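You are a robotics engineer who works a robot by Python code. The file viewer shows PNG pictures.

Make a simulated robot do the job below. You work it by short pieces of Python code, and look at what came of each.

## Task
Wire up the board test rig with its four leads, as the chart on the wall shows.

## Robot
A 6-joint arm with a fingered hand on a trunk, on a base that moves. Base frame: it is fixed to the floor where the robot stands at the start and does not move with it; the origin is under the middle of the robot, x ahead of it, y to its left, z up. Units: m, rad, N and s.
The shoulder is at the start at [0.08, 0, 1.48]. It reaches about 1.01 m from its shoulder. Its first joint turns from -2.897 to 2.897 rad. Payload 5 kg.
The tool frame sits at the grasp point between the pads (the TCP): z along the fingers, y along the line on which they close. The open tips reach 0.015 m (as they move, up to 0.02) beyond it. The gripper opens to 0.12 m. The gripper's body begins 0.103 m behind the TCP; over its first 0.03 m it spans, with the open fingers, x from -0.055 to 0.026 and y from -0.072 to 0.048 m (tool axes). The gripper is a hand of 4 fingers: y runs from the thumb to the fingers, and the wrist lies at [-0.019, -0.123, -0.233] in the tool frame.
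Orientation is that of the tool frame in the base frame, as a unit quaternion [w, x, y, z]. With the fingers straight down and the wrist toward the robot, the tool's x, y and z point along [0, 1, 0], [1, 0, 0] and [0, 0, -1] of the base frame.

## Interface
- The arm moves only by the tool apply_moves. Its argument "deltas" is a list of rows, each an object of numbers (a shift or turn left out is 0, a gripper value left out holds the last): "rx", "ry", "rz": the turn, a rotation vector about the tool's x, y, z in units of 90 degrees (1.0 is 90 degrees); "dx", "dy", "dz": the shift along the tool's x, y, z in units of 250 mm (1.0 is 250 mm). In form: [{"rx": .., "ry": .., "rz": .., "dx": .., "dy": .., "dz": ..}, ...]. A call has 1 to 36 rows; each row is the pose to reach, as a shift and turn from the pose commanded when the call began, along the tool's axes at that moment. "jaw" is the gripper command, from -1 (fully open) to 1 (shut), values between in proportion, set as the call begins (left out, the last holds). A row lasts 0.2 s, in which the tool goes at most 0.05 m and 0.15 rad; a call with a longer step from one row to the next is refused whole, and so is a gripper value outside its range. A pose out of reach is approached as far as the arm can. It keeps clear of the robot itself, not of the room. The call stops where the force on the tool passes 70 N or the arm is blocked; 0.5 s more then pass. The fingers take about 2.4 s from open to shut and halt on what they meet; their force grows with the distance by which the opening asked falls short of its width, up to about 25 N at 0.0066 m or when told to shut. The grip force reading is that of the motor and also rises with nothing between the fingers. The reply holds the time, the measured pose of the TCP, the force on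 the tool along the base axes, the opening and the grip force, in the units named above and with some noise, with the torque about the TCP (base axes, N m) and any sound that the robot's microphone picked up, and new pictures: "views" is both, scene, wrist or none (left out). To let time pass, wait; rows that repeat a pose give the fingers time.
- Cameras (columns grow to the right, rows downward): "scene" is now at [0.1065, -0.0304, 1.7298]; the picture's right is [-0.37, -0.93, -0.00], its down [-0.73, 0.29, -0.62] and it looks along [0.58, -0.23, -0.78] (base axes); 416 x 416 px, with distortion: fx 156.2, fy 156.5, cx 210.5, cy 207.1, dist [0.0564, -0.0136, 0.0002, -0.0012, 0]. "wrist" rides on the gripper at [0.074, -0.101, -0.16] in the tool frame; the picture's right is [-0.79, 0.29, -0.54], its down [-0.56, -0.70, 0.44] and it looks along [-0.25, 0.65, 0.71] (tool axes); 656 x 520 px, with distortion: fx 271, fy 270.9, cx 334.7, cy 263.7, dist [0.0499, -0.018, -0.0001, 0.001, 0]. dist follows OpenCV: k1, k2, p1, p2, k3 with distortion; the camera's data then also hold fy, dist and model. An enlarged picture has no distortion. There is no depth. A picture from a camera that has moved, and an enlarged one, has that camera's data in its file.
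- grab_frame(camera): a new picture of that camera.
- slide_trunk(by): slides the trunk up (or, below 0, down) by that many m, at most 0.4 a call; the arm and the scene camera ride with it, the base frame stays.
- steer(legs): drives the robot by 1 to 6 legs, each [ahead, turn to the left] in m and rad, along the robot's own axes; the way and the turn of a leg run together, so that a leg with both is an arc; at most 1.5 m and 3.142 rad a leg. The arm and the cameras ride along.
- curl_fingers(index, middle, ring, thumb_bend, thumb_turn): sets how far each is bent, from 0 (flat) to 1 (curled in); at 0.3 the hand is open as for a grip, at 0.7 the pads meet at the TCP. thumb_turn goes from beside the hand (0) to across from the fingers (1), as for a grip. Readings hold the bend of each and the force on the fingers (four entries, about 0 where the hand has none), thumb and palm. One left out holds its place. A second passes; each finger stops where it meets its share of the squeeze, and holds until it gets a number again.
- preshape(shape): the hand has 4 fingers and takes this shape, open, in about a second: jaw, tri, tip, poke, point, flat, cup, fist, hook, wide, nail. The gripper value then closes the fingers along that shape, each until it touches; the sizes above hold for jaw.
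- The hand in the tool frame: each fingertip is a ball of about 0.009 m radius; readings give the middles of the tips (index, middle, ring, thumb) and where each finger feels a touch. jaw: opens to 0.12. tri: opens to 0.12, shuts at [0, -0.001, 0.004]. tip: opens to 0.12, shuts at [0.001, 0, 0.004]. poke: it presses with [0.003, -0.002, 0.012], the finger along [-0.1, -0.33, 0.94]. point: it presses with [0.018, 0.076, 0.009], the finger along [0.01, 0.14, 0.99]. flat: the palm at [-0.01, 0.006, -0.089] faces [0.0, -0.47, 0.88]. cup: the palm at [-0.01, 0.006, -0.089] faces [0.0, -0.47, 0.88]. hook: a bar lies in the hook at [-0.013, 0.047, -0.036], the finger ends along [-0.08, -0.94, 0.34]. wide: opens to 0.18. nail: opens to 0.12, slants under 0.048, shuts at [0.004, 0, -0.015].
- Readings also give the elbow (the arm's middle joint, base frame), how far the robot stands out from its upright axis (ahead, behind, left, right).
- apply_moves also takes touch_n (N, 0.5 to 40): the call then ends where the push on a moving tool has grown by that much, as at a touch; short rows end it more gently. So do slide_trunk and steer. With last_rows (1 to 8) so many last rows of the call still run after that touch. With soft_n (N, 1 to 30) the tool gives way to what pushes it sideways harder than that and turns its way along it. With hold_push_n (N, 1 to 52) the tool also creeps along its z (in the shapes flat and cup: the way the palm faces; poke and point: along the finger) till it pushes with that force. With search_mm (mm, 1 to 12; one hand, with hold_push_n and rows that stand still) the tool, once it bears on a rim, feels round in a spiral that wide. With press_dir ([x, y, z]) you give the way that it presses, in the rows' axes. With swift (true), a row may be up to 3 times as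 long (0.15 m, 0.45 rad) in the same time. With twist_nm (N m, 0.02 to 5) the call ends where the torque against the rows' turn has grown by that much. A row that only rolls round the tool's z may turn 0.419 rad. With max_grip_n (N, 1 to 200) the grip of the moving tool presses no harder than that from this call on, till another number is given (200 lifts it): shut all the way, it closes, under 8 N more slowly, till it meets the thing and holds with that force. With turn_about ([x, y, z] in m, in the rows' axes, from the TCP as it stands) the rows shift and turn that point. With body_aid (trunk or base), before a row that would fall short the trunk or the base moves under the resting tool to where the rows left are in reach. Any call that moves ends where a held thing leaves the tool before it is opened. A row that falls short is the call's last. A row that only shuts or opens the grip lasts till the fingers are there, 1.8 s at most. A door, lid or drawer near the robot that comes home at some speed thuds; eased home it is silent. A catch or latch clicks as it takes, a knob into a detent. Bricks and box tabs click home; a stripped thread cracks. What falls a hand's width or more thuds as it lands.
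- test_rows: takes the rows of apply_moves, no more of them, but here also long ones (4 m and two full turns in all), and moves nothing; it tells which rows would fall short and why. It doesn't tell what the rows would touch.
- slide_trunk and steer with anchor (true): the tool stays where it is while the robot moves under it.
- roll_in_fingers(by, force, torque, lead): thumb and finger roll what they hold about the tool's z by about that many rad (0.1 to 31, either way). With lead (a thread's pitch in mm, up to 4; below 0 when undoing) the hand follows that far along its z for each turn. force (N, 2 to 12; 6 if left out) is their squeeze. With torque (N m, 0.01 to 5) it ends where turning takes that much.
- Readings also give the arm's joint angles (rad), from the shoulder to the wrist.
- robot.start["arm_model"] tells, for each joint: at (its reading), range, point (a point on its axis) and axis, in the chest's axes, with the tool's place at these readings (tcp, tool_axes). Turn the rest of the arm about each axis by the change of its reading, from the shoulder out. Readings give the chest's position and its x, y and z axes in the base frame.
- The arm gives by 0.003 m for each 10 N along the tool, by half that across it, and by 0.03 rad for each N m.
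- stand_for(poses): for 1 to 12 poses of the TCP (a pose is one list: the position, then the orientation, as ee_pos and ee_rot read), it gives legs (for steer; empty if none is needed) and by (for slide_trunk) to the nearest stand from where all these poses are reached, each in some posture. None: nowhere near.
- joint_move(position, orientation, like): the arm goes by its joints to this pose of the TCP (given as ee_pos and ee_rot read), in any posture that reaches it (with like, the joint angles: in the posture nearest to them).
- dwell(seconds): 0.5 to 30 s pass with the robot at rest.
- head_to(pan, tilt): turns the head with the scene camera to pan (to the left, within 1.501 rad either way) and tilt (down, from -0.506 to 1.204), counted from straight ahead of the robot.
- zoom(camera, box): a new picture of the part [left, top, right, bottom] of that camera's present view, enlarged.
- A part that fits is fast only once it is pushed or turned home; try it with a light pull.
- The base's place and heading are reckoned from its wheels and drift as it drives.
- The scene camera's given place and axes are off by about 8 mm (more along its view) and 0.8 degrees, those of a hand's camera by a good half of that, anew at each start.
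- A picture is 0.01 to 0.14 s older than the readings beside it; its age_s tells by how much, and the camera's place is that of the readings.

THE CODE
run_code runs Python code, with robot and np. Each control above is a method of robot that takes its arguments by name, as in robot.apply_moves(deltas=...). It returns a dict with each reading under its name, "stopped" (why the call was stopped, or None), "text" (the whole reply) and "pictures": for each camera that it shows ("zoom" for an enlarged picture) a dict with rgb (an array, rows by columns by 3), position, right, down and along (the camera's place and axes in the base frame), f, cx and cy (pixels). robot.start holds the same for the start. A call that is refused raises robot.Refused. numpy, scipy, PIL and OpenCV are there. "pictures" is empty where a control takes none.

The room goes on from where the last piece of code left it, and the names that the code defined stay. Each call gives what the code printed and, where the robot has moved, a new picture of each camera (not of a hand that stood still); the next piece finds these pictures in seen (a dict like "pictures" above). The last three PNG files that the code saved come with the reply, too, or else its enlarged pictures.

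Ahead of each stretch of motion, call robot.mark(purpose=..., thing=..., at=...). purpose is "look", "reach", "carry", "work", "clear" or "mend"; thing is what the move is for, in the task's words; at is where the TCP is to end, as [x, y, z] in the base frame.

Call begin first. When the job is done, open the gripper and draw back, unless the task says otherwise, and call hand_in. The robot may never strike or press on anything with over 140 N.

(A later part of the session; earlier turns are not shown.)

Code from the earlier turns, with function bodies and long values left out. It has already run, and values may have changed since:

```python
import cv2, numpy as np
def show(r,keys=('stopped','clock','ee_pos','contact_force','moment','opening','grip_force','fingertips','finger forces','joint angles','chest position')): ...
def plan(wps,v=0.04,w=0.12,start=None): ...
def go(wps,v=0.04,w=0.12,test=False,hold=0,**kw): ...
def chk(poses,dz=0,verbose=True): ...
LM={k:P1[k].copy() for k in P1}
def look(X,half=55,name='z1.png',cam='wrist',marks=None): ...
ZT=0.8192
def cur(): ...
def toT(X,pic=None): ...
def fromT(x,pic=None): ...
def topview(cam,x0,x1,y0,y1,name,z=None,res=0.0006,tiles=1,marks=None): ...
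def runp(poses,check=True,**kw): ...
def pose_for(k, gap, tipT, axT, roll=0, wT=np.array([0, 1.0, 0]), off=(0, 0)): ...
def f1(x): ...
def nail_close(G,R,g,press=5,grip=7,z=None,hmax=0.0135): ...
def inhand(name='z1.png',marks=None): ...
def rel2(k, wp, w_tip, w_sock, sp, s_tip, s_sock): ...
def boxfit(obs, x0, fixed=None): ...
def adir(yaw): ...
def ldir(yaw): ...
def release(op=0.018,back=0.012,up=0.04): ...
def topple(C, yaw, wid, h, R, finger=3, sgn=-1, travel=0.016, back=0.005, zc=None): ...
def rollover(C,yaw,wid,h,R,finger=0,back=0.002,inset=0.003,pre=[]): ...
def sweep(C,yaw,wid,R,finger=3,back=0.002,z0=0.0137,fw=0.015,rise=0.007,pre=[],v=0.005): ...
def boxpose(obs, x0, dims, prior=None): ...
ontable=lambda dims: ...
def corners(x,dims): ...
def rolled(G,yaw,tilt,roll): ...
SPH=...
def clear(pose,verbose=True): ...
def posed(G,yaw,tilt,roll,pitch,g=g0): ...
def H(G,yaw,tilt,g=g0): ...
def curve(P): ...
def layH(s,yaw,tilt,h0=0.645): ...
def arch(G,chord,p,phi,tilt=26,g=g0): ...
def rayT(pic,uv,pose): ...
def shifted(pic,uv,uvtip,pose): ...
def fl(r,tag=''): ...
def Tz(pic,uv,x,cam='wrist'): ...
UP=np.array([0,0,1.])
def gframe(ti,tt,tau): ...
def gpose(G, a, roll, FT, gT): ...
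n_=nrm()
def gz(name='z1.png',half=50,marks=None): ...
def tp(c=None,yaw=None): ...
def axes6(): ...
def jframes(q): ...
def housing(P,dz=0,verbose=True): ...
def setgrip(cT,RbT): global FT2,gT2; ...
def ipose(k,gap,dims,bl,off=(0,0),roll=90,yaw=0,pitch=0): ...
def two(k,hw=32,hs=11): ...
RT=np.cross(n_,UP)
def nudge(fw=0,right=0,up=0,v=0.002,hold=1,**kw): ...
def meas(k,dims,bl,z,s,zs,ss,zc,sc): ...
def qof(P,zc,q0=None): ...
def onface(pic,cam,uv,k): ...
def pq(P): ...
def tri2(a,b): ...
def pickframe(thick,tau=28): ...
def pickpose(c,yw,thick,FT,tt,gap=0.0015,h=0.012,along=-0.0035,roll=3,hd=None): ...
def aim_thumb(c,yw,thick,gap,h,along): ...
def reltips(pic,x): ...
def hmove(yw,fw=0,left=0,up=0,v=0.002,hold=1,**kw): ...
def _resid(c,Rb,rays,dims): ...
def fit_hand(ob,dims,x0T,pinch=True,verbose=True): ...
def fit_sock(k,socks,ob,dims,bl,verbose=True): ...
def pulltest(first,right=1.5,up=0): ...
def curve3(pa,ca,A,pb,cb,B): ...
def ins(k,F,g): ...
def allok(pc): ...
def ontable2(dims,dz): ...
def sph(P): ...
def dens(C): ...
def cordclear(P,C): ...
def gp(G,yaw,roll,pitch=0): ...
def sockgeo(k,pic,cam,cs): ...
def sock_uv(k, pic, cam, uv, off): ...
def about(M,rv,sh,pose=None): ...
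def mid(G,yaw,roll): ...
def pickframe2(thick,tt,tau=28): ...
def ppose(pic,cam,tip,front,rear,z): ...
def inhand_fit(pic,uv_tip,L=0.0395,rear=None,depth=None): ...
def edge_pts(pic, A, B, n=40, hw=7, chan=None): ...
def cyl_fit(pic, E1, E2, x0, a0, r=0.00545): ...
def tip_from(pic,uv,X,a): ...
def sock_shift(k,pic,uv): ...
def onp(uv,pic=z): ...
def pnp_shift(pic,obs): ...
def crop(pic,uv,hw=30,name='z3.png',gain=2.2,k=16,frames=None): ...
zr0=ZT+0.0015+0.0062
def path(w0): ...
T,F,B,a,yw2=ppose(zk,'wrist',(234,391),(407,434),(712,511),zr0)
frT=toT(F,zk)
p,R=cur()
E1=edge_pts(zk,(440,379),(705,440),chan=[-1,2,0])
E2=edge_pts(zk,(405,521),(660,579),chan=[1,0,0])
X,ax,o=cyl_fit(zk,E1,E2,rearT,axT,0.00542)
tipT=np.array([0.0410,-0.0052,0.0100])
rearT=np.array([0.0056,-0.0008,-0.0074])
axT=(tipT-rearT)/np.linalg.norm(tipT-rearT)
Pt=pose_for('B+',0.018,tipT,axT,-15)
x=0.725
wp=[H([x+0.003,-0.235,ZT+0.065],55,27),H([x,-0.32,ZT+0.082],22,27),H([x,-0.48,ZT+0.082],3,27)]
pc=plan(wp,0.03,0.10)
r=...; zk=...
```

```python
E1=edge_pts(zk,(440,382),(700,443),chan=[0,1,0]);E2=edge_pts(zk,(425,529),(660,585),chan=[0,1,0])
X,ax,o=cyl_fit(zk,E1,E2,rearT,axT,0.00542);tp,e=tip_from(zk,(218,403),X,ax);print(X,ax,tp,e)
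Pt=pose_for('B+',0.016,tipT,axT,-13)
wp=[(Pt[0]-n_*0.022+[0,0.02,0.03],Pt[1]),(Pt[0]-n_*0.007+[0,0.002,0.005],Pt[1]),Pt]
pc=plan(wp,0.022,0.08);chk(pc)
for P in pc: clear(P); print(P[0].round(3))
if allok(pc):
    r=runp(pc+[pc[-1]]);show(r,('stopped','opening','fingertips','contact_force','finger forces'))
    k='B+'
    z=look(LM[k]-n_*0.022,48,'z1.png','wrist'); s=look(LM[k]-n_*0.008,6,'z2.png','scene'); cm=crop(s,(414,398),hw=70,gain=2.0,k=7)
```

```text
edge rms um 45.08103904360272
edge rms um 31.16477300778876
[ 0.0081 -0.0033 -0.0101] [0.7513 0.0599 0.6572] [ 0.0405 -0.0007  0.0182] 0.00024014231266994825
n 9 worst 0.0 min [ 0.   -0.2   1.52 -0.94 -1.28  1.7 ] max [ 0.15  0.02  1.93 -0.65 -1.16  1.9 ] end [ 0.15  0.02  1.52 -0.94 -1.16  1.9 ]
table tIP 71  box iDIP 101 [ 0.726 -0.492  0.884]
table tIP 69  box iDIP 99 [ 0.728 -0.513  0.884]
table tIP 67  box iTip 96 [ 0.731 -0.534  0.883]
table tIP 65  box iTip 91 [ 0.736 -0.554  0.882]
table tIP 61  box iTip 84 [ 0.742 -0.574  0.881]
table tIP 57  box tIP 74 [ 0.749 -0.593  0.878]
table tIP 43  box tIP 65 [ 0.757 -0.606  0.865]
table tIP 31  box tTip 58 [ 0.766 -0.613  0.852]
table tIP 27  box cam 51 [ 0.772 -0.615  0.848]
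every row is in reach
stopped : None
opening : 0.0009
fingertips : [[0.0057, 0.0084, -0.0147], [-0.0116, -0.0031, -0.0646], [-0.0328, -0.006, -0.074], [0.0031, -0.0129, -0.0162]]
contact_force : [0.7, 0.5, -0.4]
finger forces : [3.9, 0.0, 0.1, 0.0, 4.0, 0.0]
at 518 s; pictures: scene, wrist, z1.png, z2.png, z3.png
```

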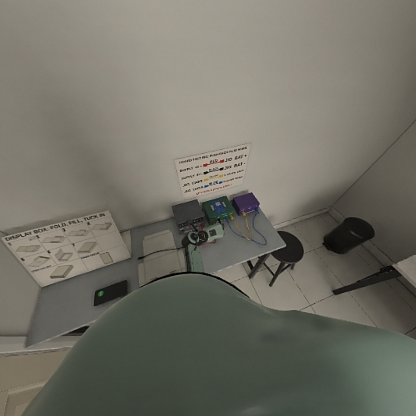

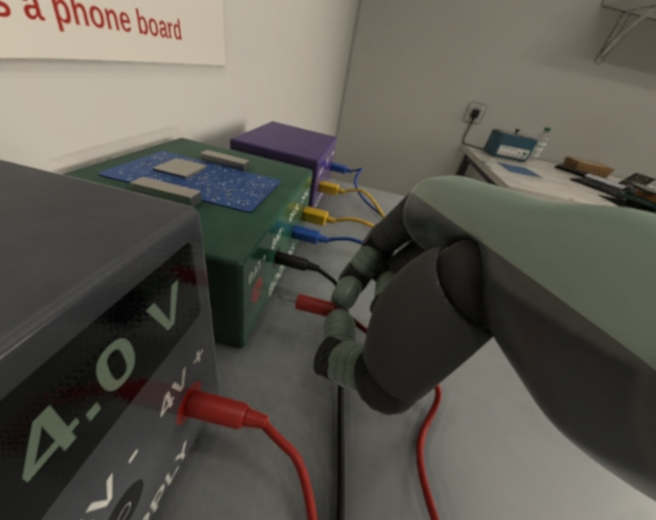

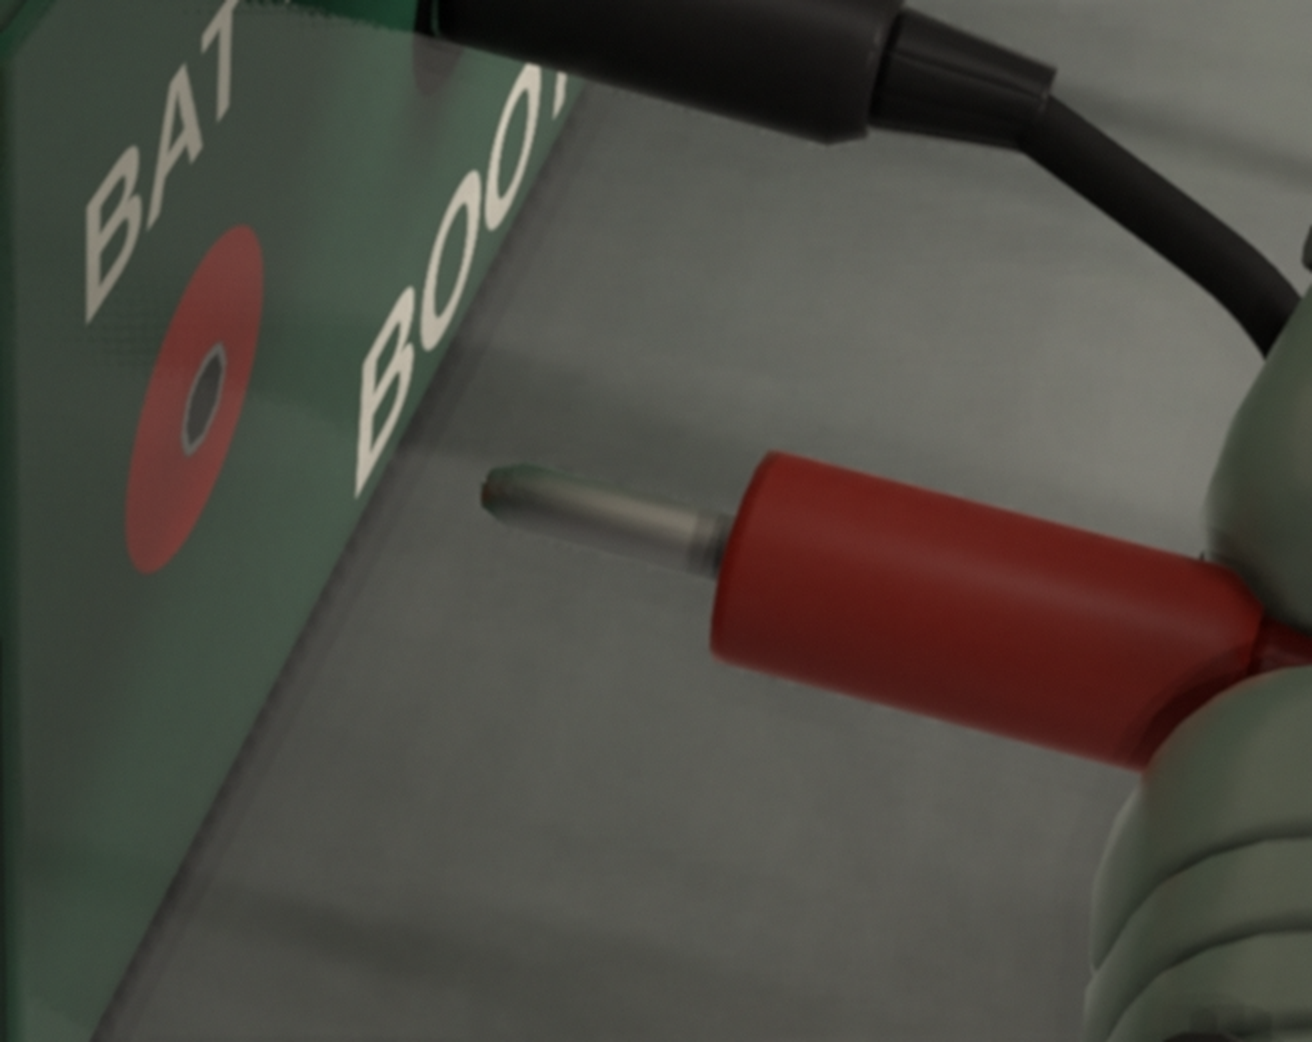

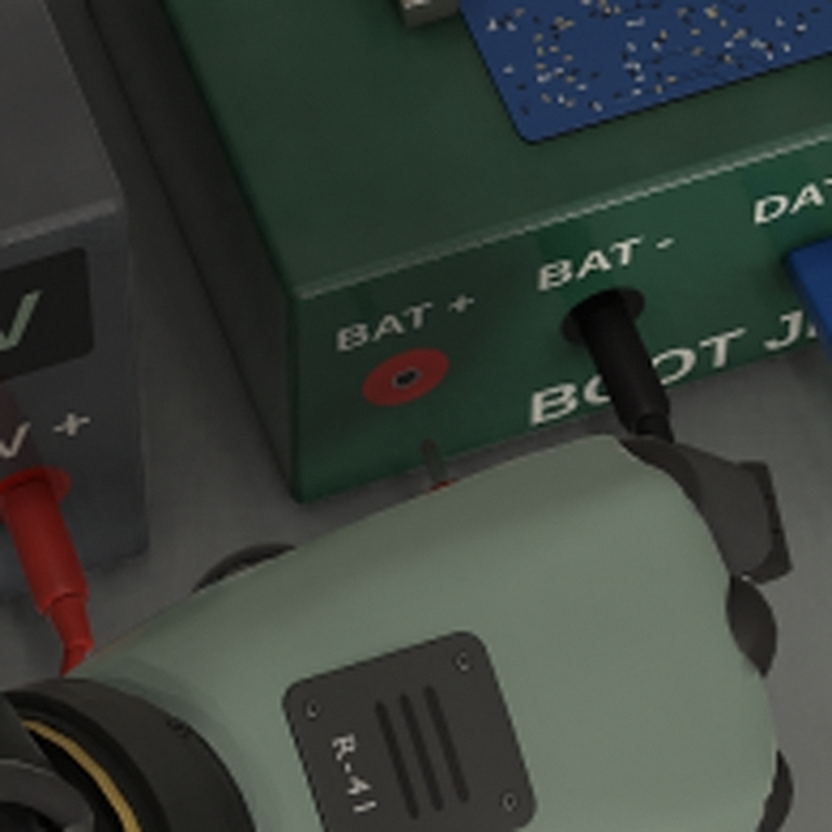

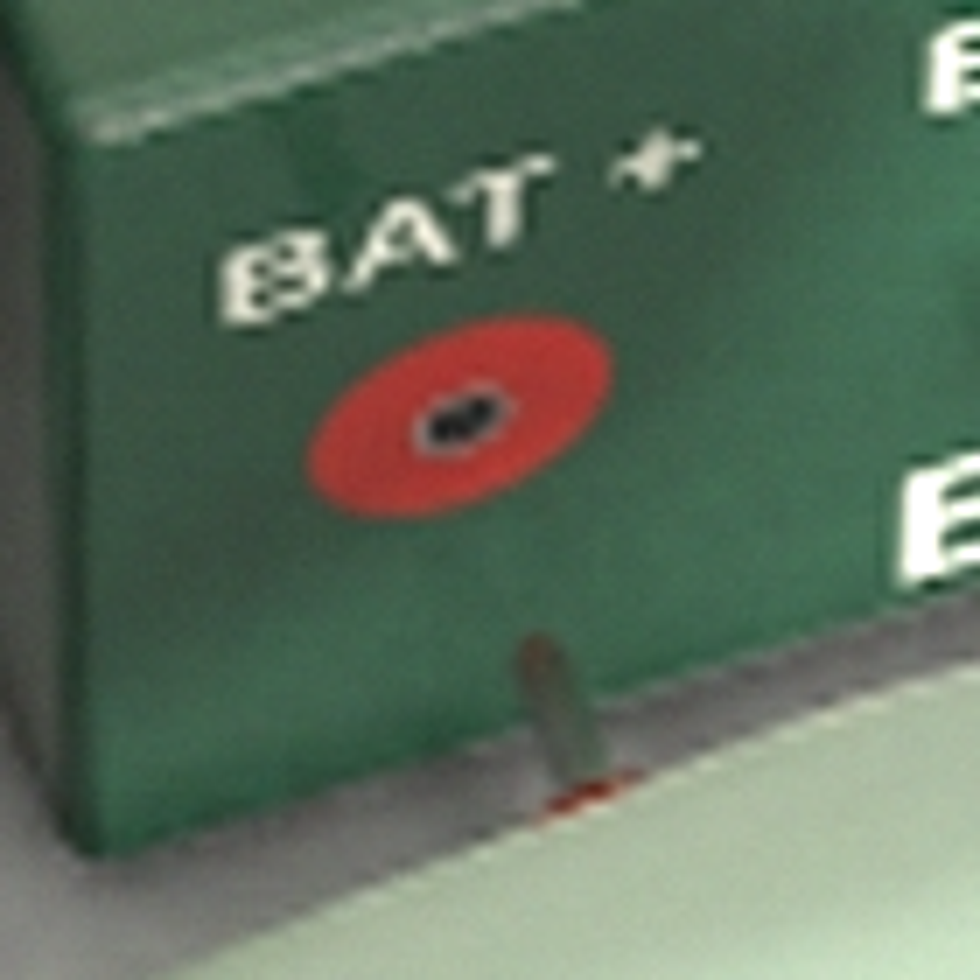

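```python
d=rel2(k,z,(481,491),(203,399),s,cm(533,636),cm(462,419))
E1=edge_pts(z,(800,458),(1190,558),chan=[0,1,0]);E2=edge_pts(z,(740,666),(1120,764),chan=[0,1,0])
X,ax,o=cyl_fit(z,E1,E2,rearT,axT,0.00542);tp,e=tip_from(z,(481,491),X,ax);print(X,ax,tp,e,'tipT',tipT,axT)
p,R=cur();ab=R@ax;print('axis right/up deg',np.degrees(ab@RT),np.degrees(ab[2]))
sh,dv=sock_shift(k,z,(203,399));print('sock shift',sh*1e3)
t3=fromT(tp,z)+sh-LM[k];print('mono gap left up',-t3@n_*1e3,-t3@RT*1e3,t3[2]*1e3)
print('tip in tool from 2 cams',toT(LM[k]+d-sh,z))
```

```text
two cameras: gap 14.9 left 1.2 up -0.3 [0.0001, 0.0001]
edge rms um 5.209768370807935
edge rms um 8.928483914878386
[ 0.007  -0.0025 -0.0101] [ 0.8663 -0.0517  0.4969] [ 0.0424 -0.0046  0.0102] 0.00026699579732363226 tipT [ 0.041  -0.0052  0.01  ] [ 0.8919 -0.1109  0.4384]
axis right/up deg 3.996577300139293 -3.172766014078019
sock shift [-1.6201  0.1831 -0.6923]
mono gap left up 14.718431389017717 0.13749530786276556 -1.0375348273441443
tip in tool from 2 cams [ 0.0426 -0.0055  0.0092]
at 518 s; pictures: none, as the robot has not moved
```

```python
robot.mark(purpose='work',thing='push red plug home in JIG BAT+',at=pose_for('B+',-0.0135,tipT,axT,-13)[0].tolist())
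r=nudge(fw=12.0,right=1.2,up=0.3,v=0.005,hold=2)
z=look(LM[k]-n_*0.016,40,'z1.png','wrist'); s=look(LM[k]-n_*0.005,6,'z2.png','scene'); cm=crop(s,(414,398),hw=28,gain=2.4)
```

```text
None F fw 0.7 right 0.2 up 0.3 moved [10.6  1.5  1.6] [3.8, 0.1, 0.1, 0.1, 3.9, 0.0] [[5.7, 8.4, -14.7], [3.1, -12.9, -16.2]] None
at 520 s; pictures: scene, wrist, z1.png, z2.png, z3.png
```

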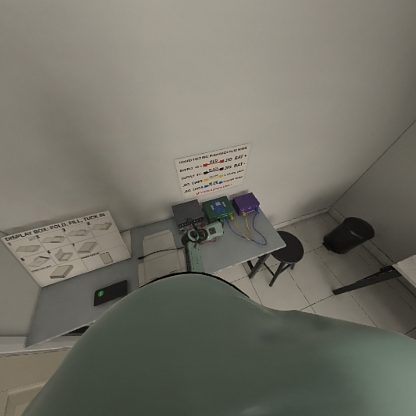

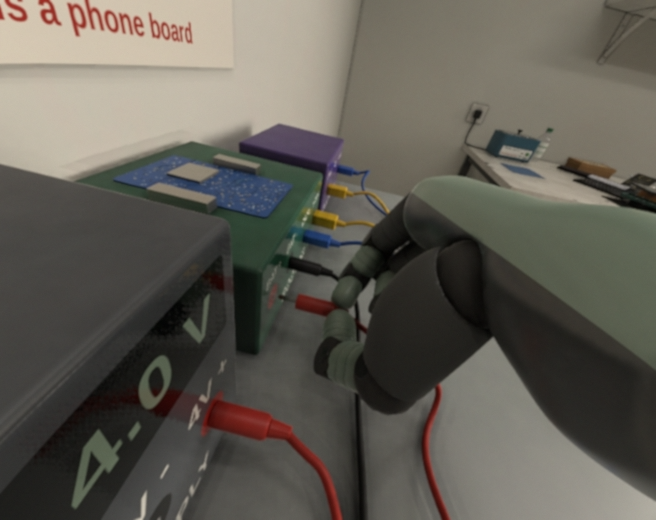

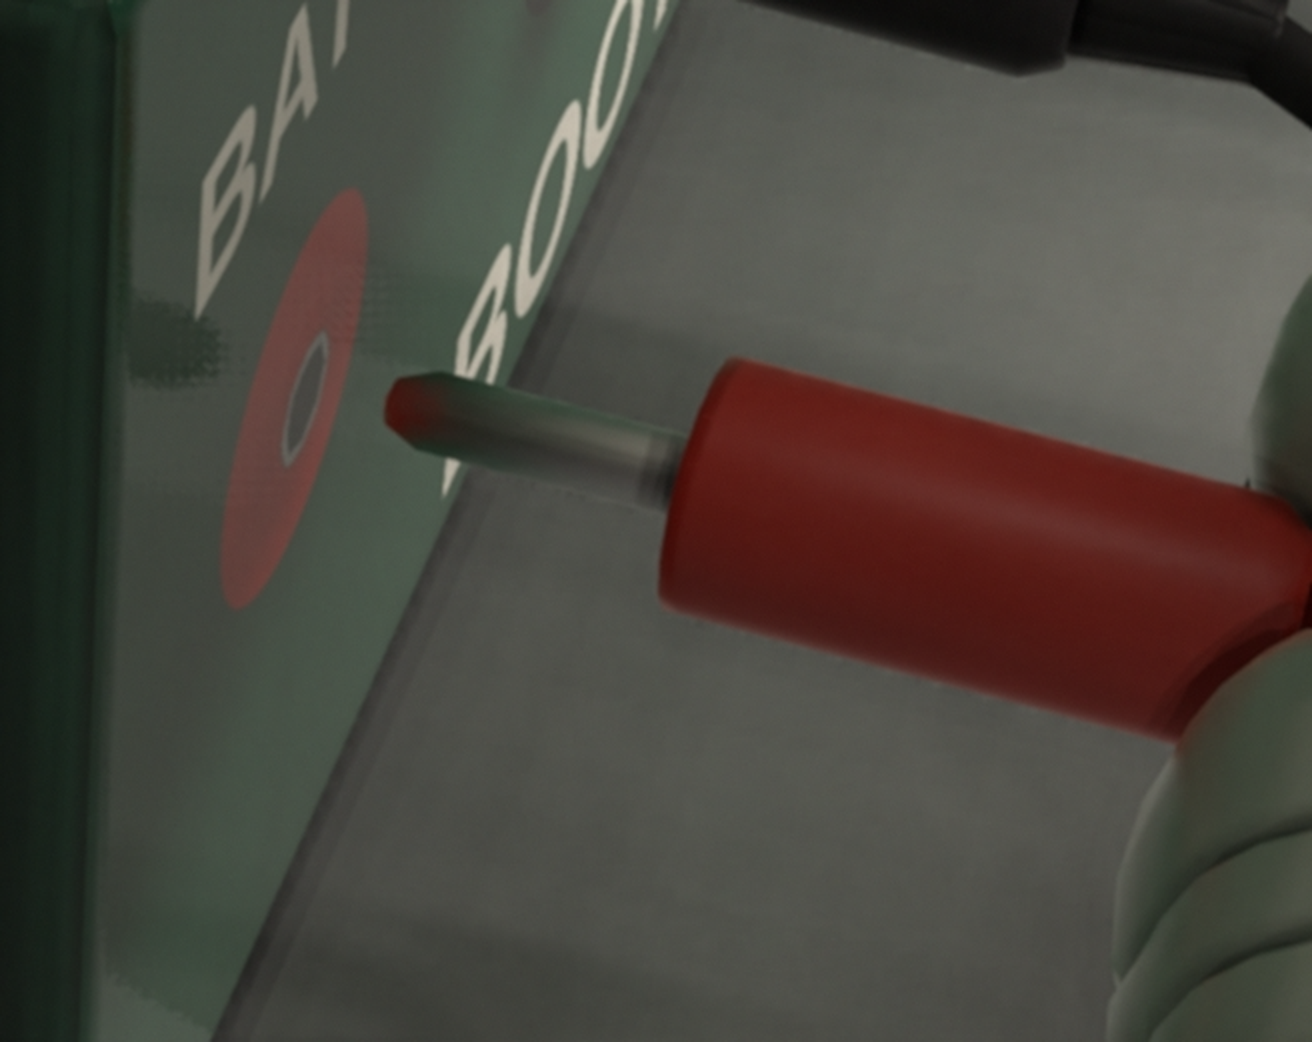

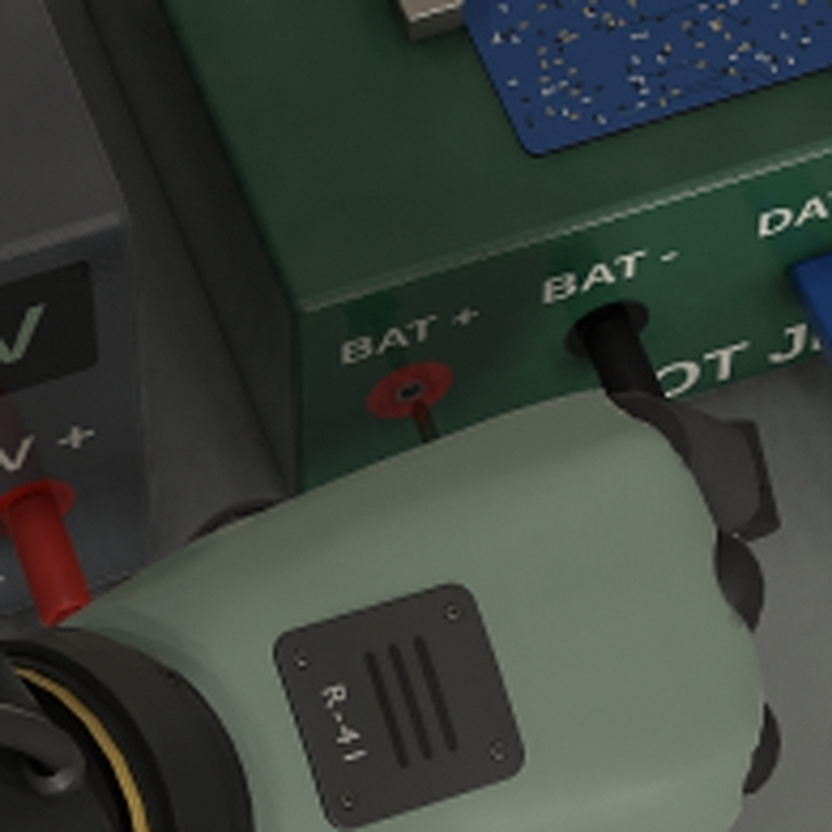

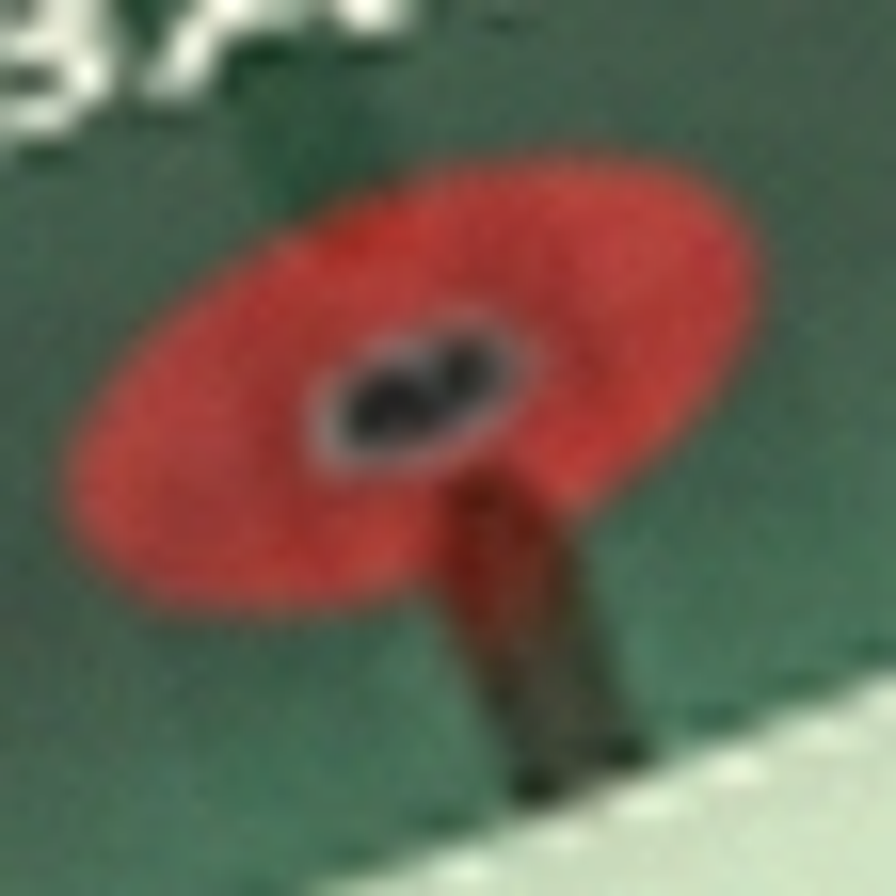

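```python
d=rel2(k,z,(388,402),(305,399),s,cm(476,484),cm(418,392))
d2=rel2(k,z,(385,402),(305,399),s,cm(470,470),cm(418,392))
```

```text
two cameras: gap 3.5 left -0.2 up 0.8 [0.0, 0.0]
two cameras: gap 3.3 left -0.1 up 0.9 [0.0001, 0.0001]
at 520 s; pictures: none, as the robot has not moved
```

```python
p,R=cur()
r=go([(p+n_*0.0015-UP*0.0008-RT*0.00015,R),(p+n_*0.0100-UP*0.0008-RT*0.00015,R)],v=0.0015,touch_n=3.5,hold=1)
F=np.array(r['contact_force']);print(r['stopped'],F@n_,F@RT,F[2],(np.array(r['ee_pos'])-p)@n_,r['finger forces'],r.get('sound'))
z=look(LM[k]-n_*0.016,40,'z1.png','wrist')
```

```text
STOPPED stopped in row 10: the force on the tool changed by as much as was asked; the commanded pose now lies on the row's line, as far along as the tool got
stopped in row 10: the force on the tool changed by as much as was asked; the commanded pose now lies on the row's line, as far along as the tool got -1.702905848249757 0.01056749718595928 0.2 0.009845052065955146 [7.4, 0.0, 0.0, 0.0, 6.8, 0.0] None
at 523 s; pictures: scene, wrist, z1.png
```

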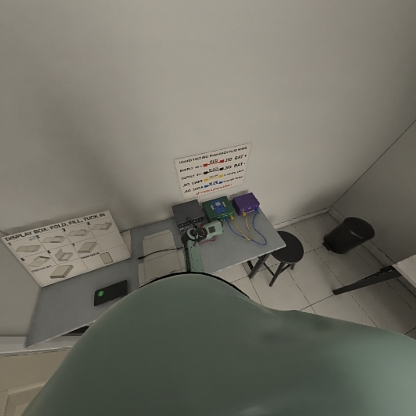

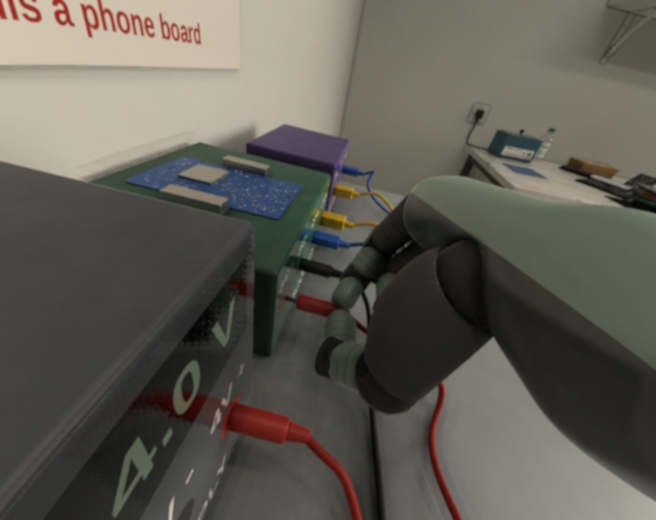

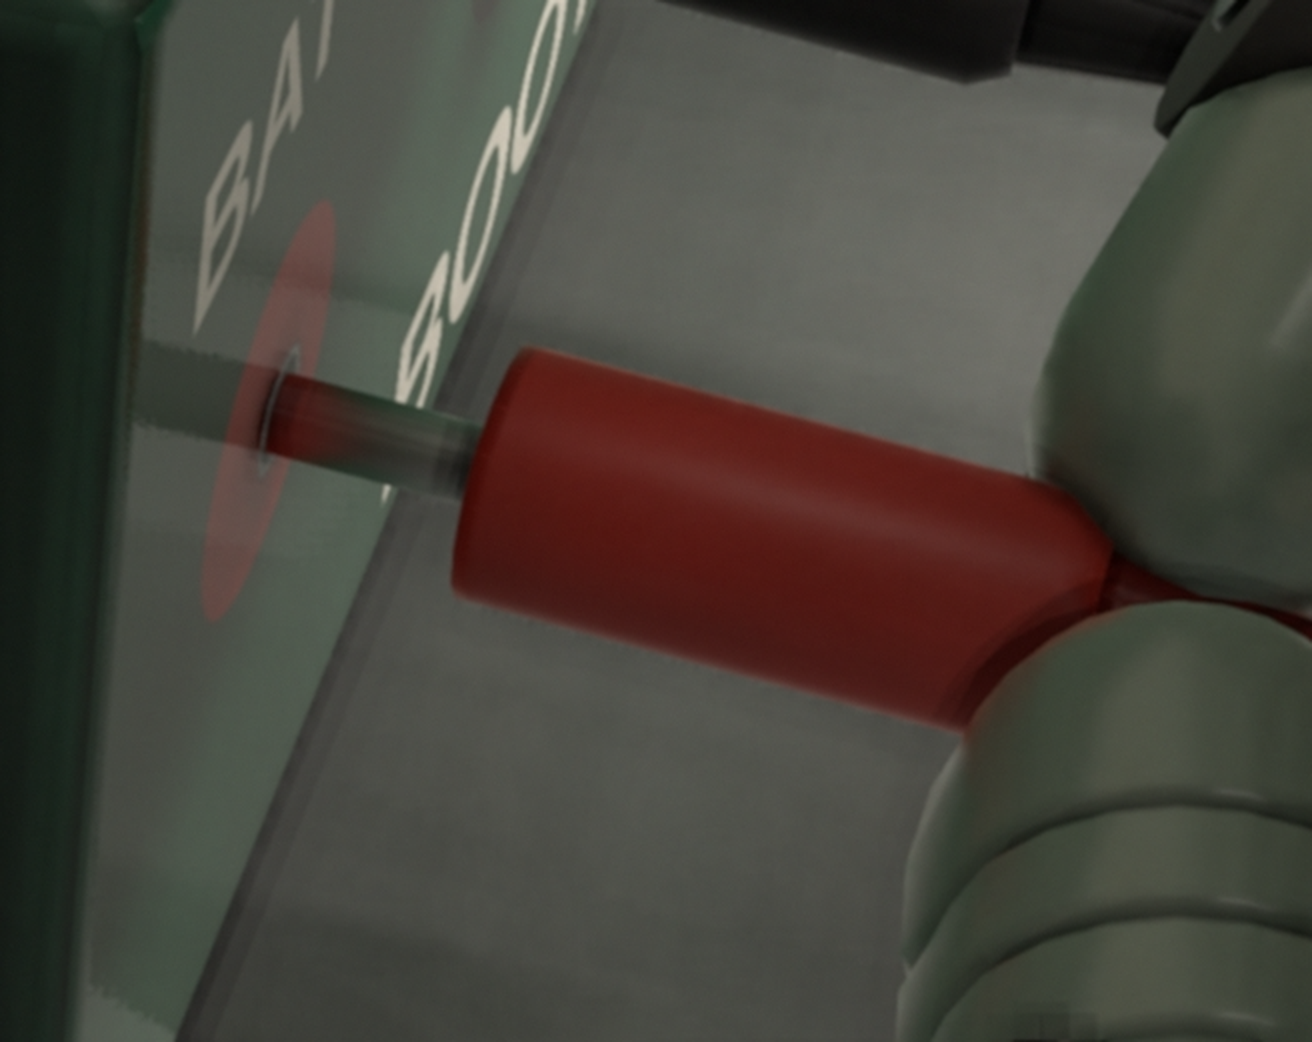

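```python
r=nudge(fw=11.5,v=0.0015,touch_n=10,max_grip_n=24,jaw=1)
z=look(LM[k]-n_*0.016,40,'z1.png','wrist')
```

```text
STOPPED stopped in row 10: the force on the tool changed by as much as was asked; the commanded pose now lies on the row's line, as far along as the tool got
stopped in row 10: the force on the tool changed by as much as was asked; the commanded pose now lies on the row's line, as far along as the tool got F fw -3.3 right 1.2 up 0.8 moved [ 6.3  0.9 -0.8] [25.9, 0.0, 0.0, 0.1, 20.5, 0.0] [[5.9, 8.5, -13.8], [0.6, -11.9, -15.9]] None
at 525 s; pictures: scene, wrist, z1.png
```

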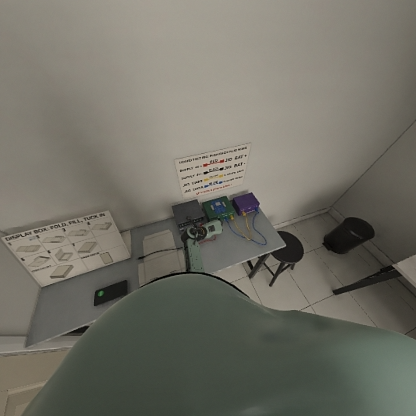

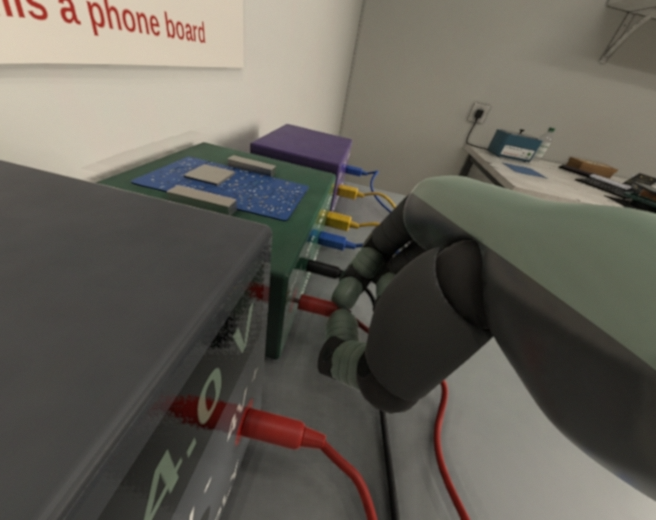

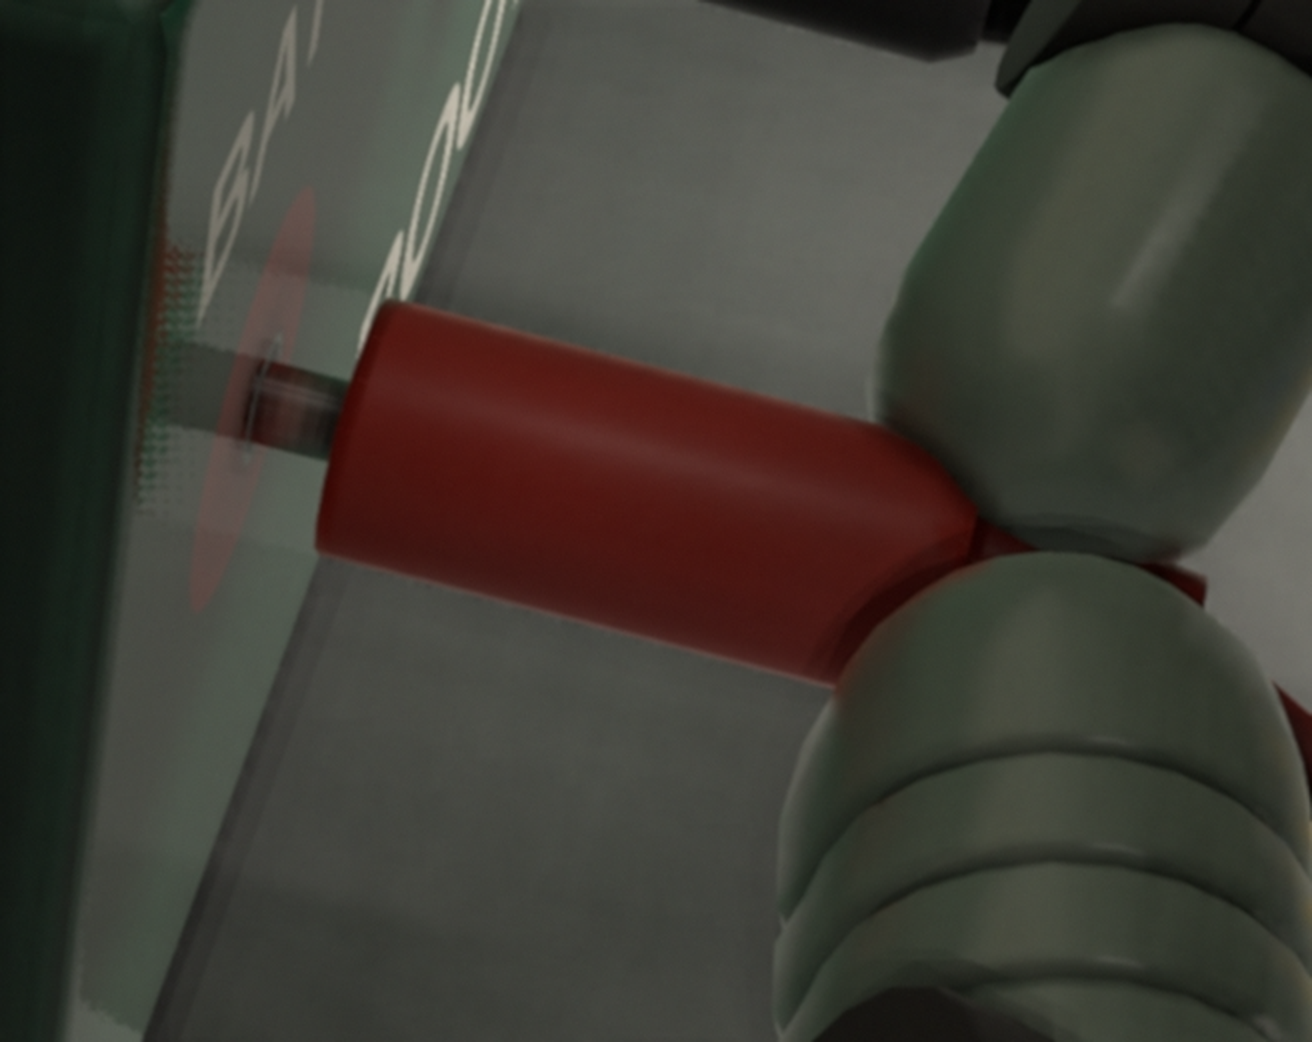

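```python
r=nudge(fw=8.0,v=0.0015,touch_n=12)
z=look(LM[k]-n_*0.016,40,'z1.png','wrist')
```

```text
None F fw -11.6 right 0.6 up 0.6 moved [ 5.4  1.4 -1.9] [27.7, 0.0, 0.0, 0.1, 20.4, 0.0] [[5.9, 8.5, -13.8], [0.6, -11.9, -15.9]] None
at 527 s; pictures: scene, wrist, z1.png
```

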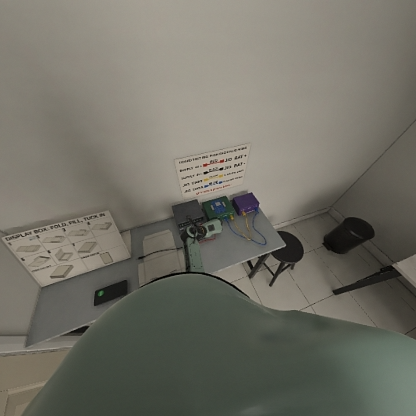

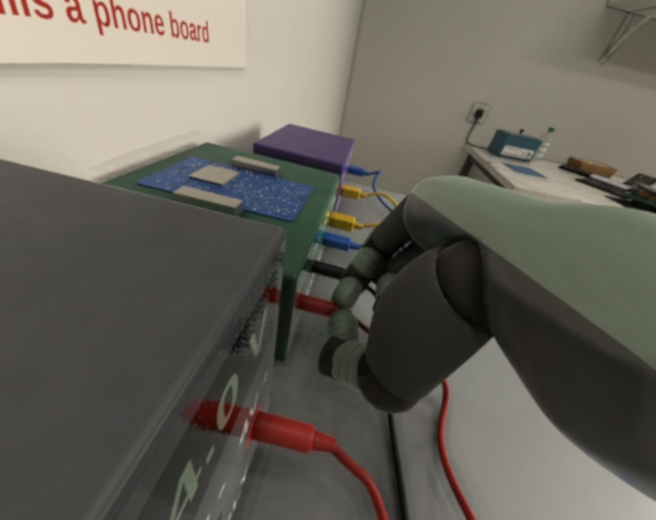

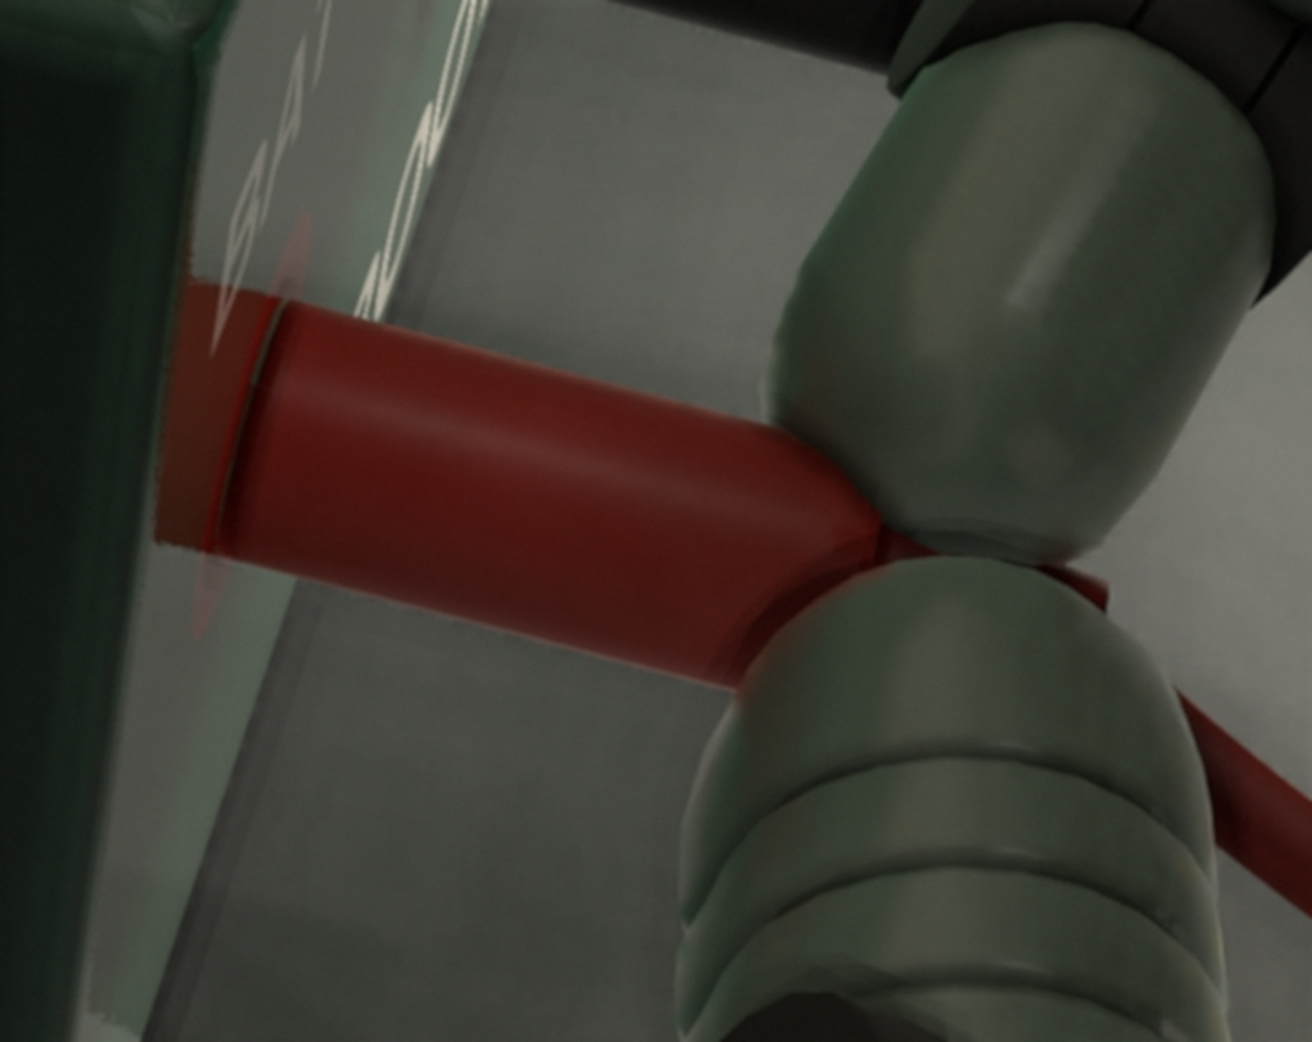

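```python
r=nudge(fw=-6.0,v=0.0015,hold=2)
z=look(LM[k]-n_*0.016,40,'z1.png','wrist')
```

```text
None F fw 0.6 right 1.3 up -1.4 moved [-1.8 -0.2  2.4] [15.2, 0.0, 0.0, 0.1, 12.9, 0.1] [[5.9, 8.5, -13.8], [2.1, -12.3, -16.2]] None
at 529 s; pictures: scene, wrist, z1.png
```

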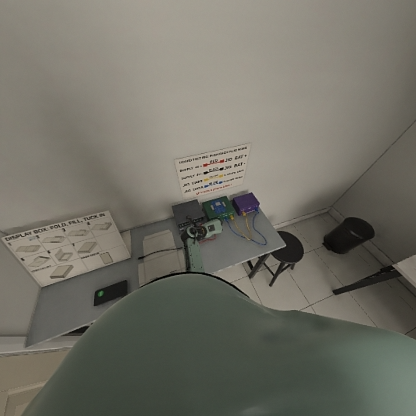

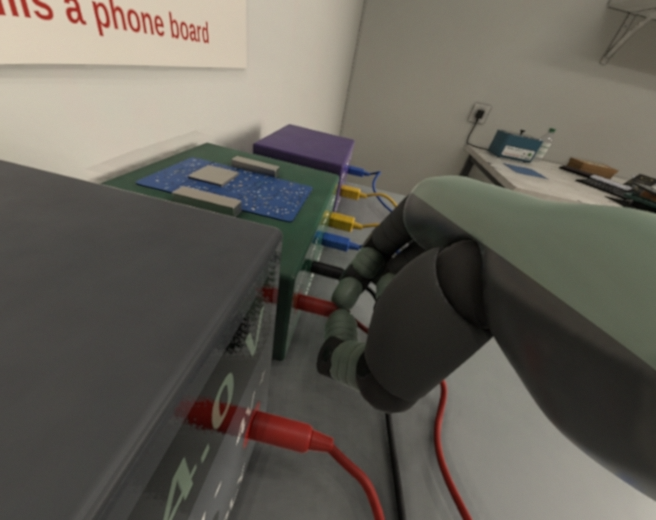

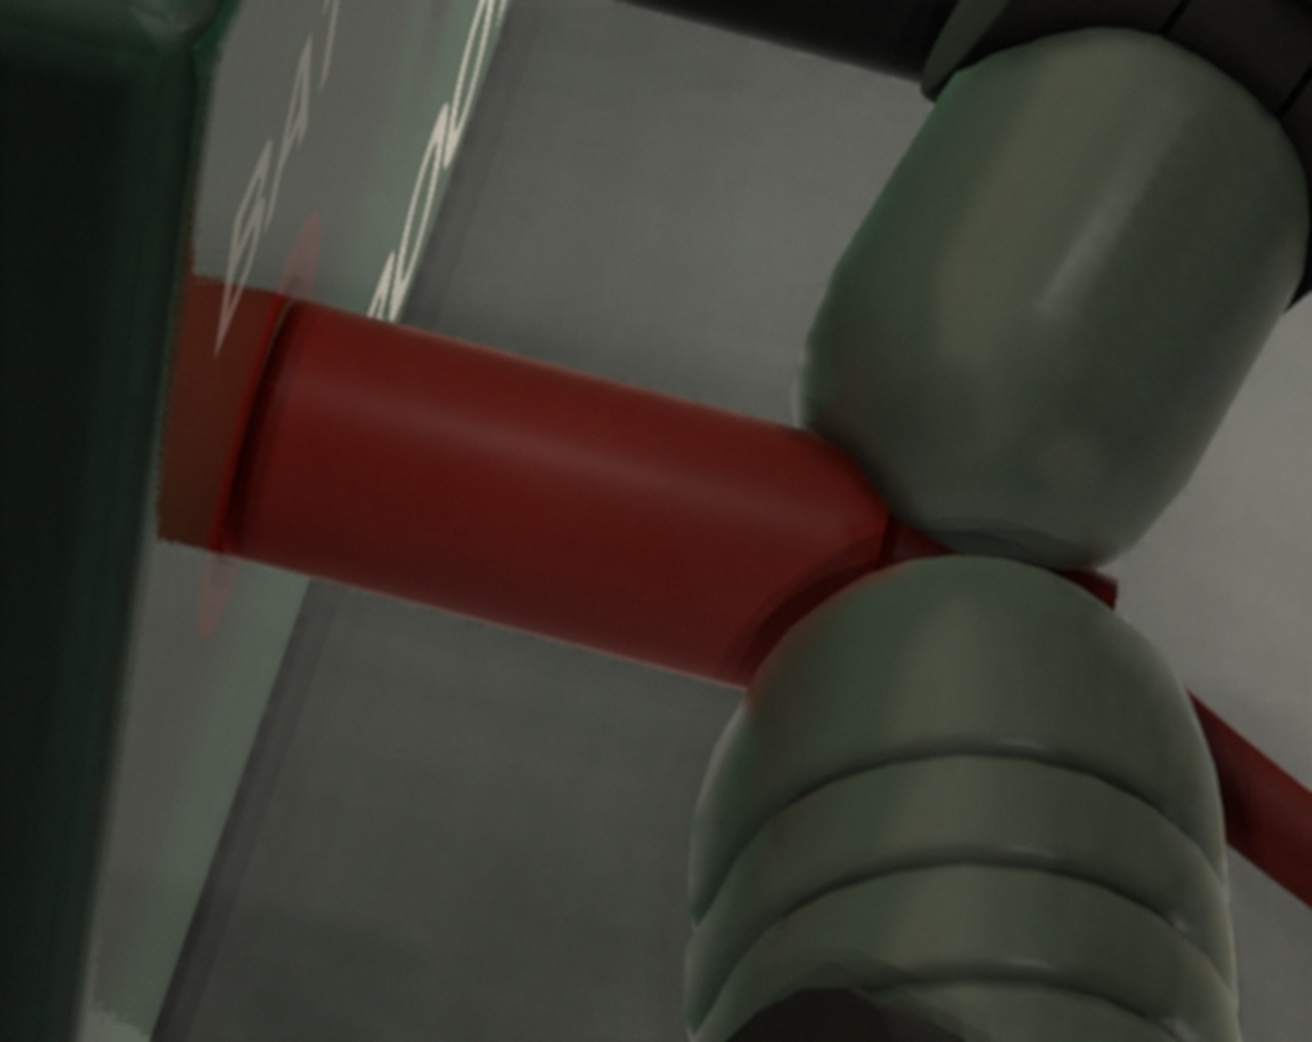

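```python
r=nudge(fw=-2.0,v=0.001,hold=2)
z=look(LM[k]-n_*0.016,40,'z1.png','wrist')
sb=look(np.array([0.792,-0.145,ZT+0.007]),6,'z2.png','scene')
```

```text
None F fw 2.0 right 0.7 up -0.9 moved [-2.  -1.4  0.9] [21.3, 0.0, 0.0, 0.0, 19.3, 0.0] [[5.0, 7.0, -13.5], [2.1, -12.3, -16.2]] None
at 530 s; pictures: scene, wrist, z1.png, z2.png
```

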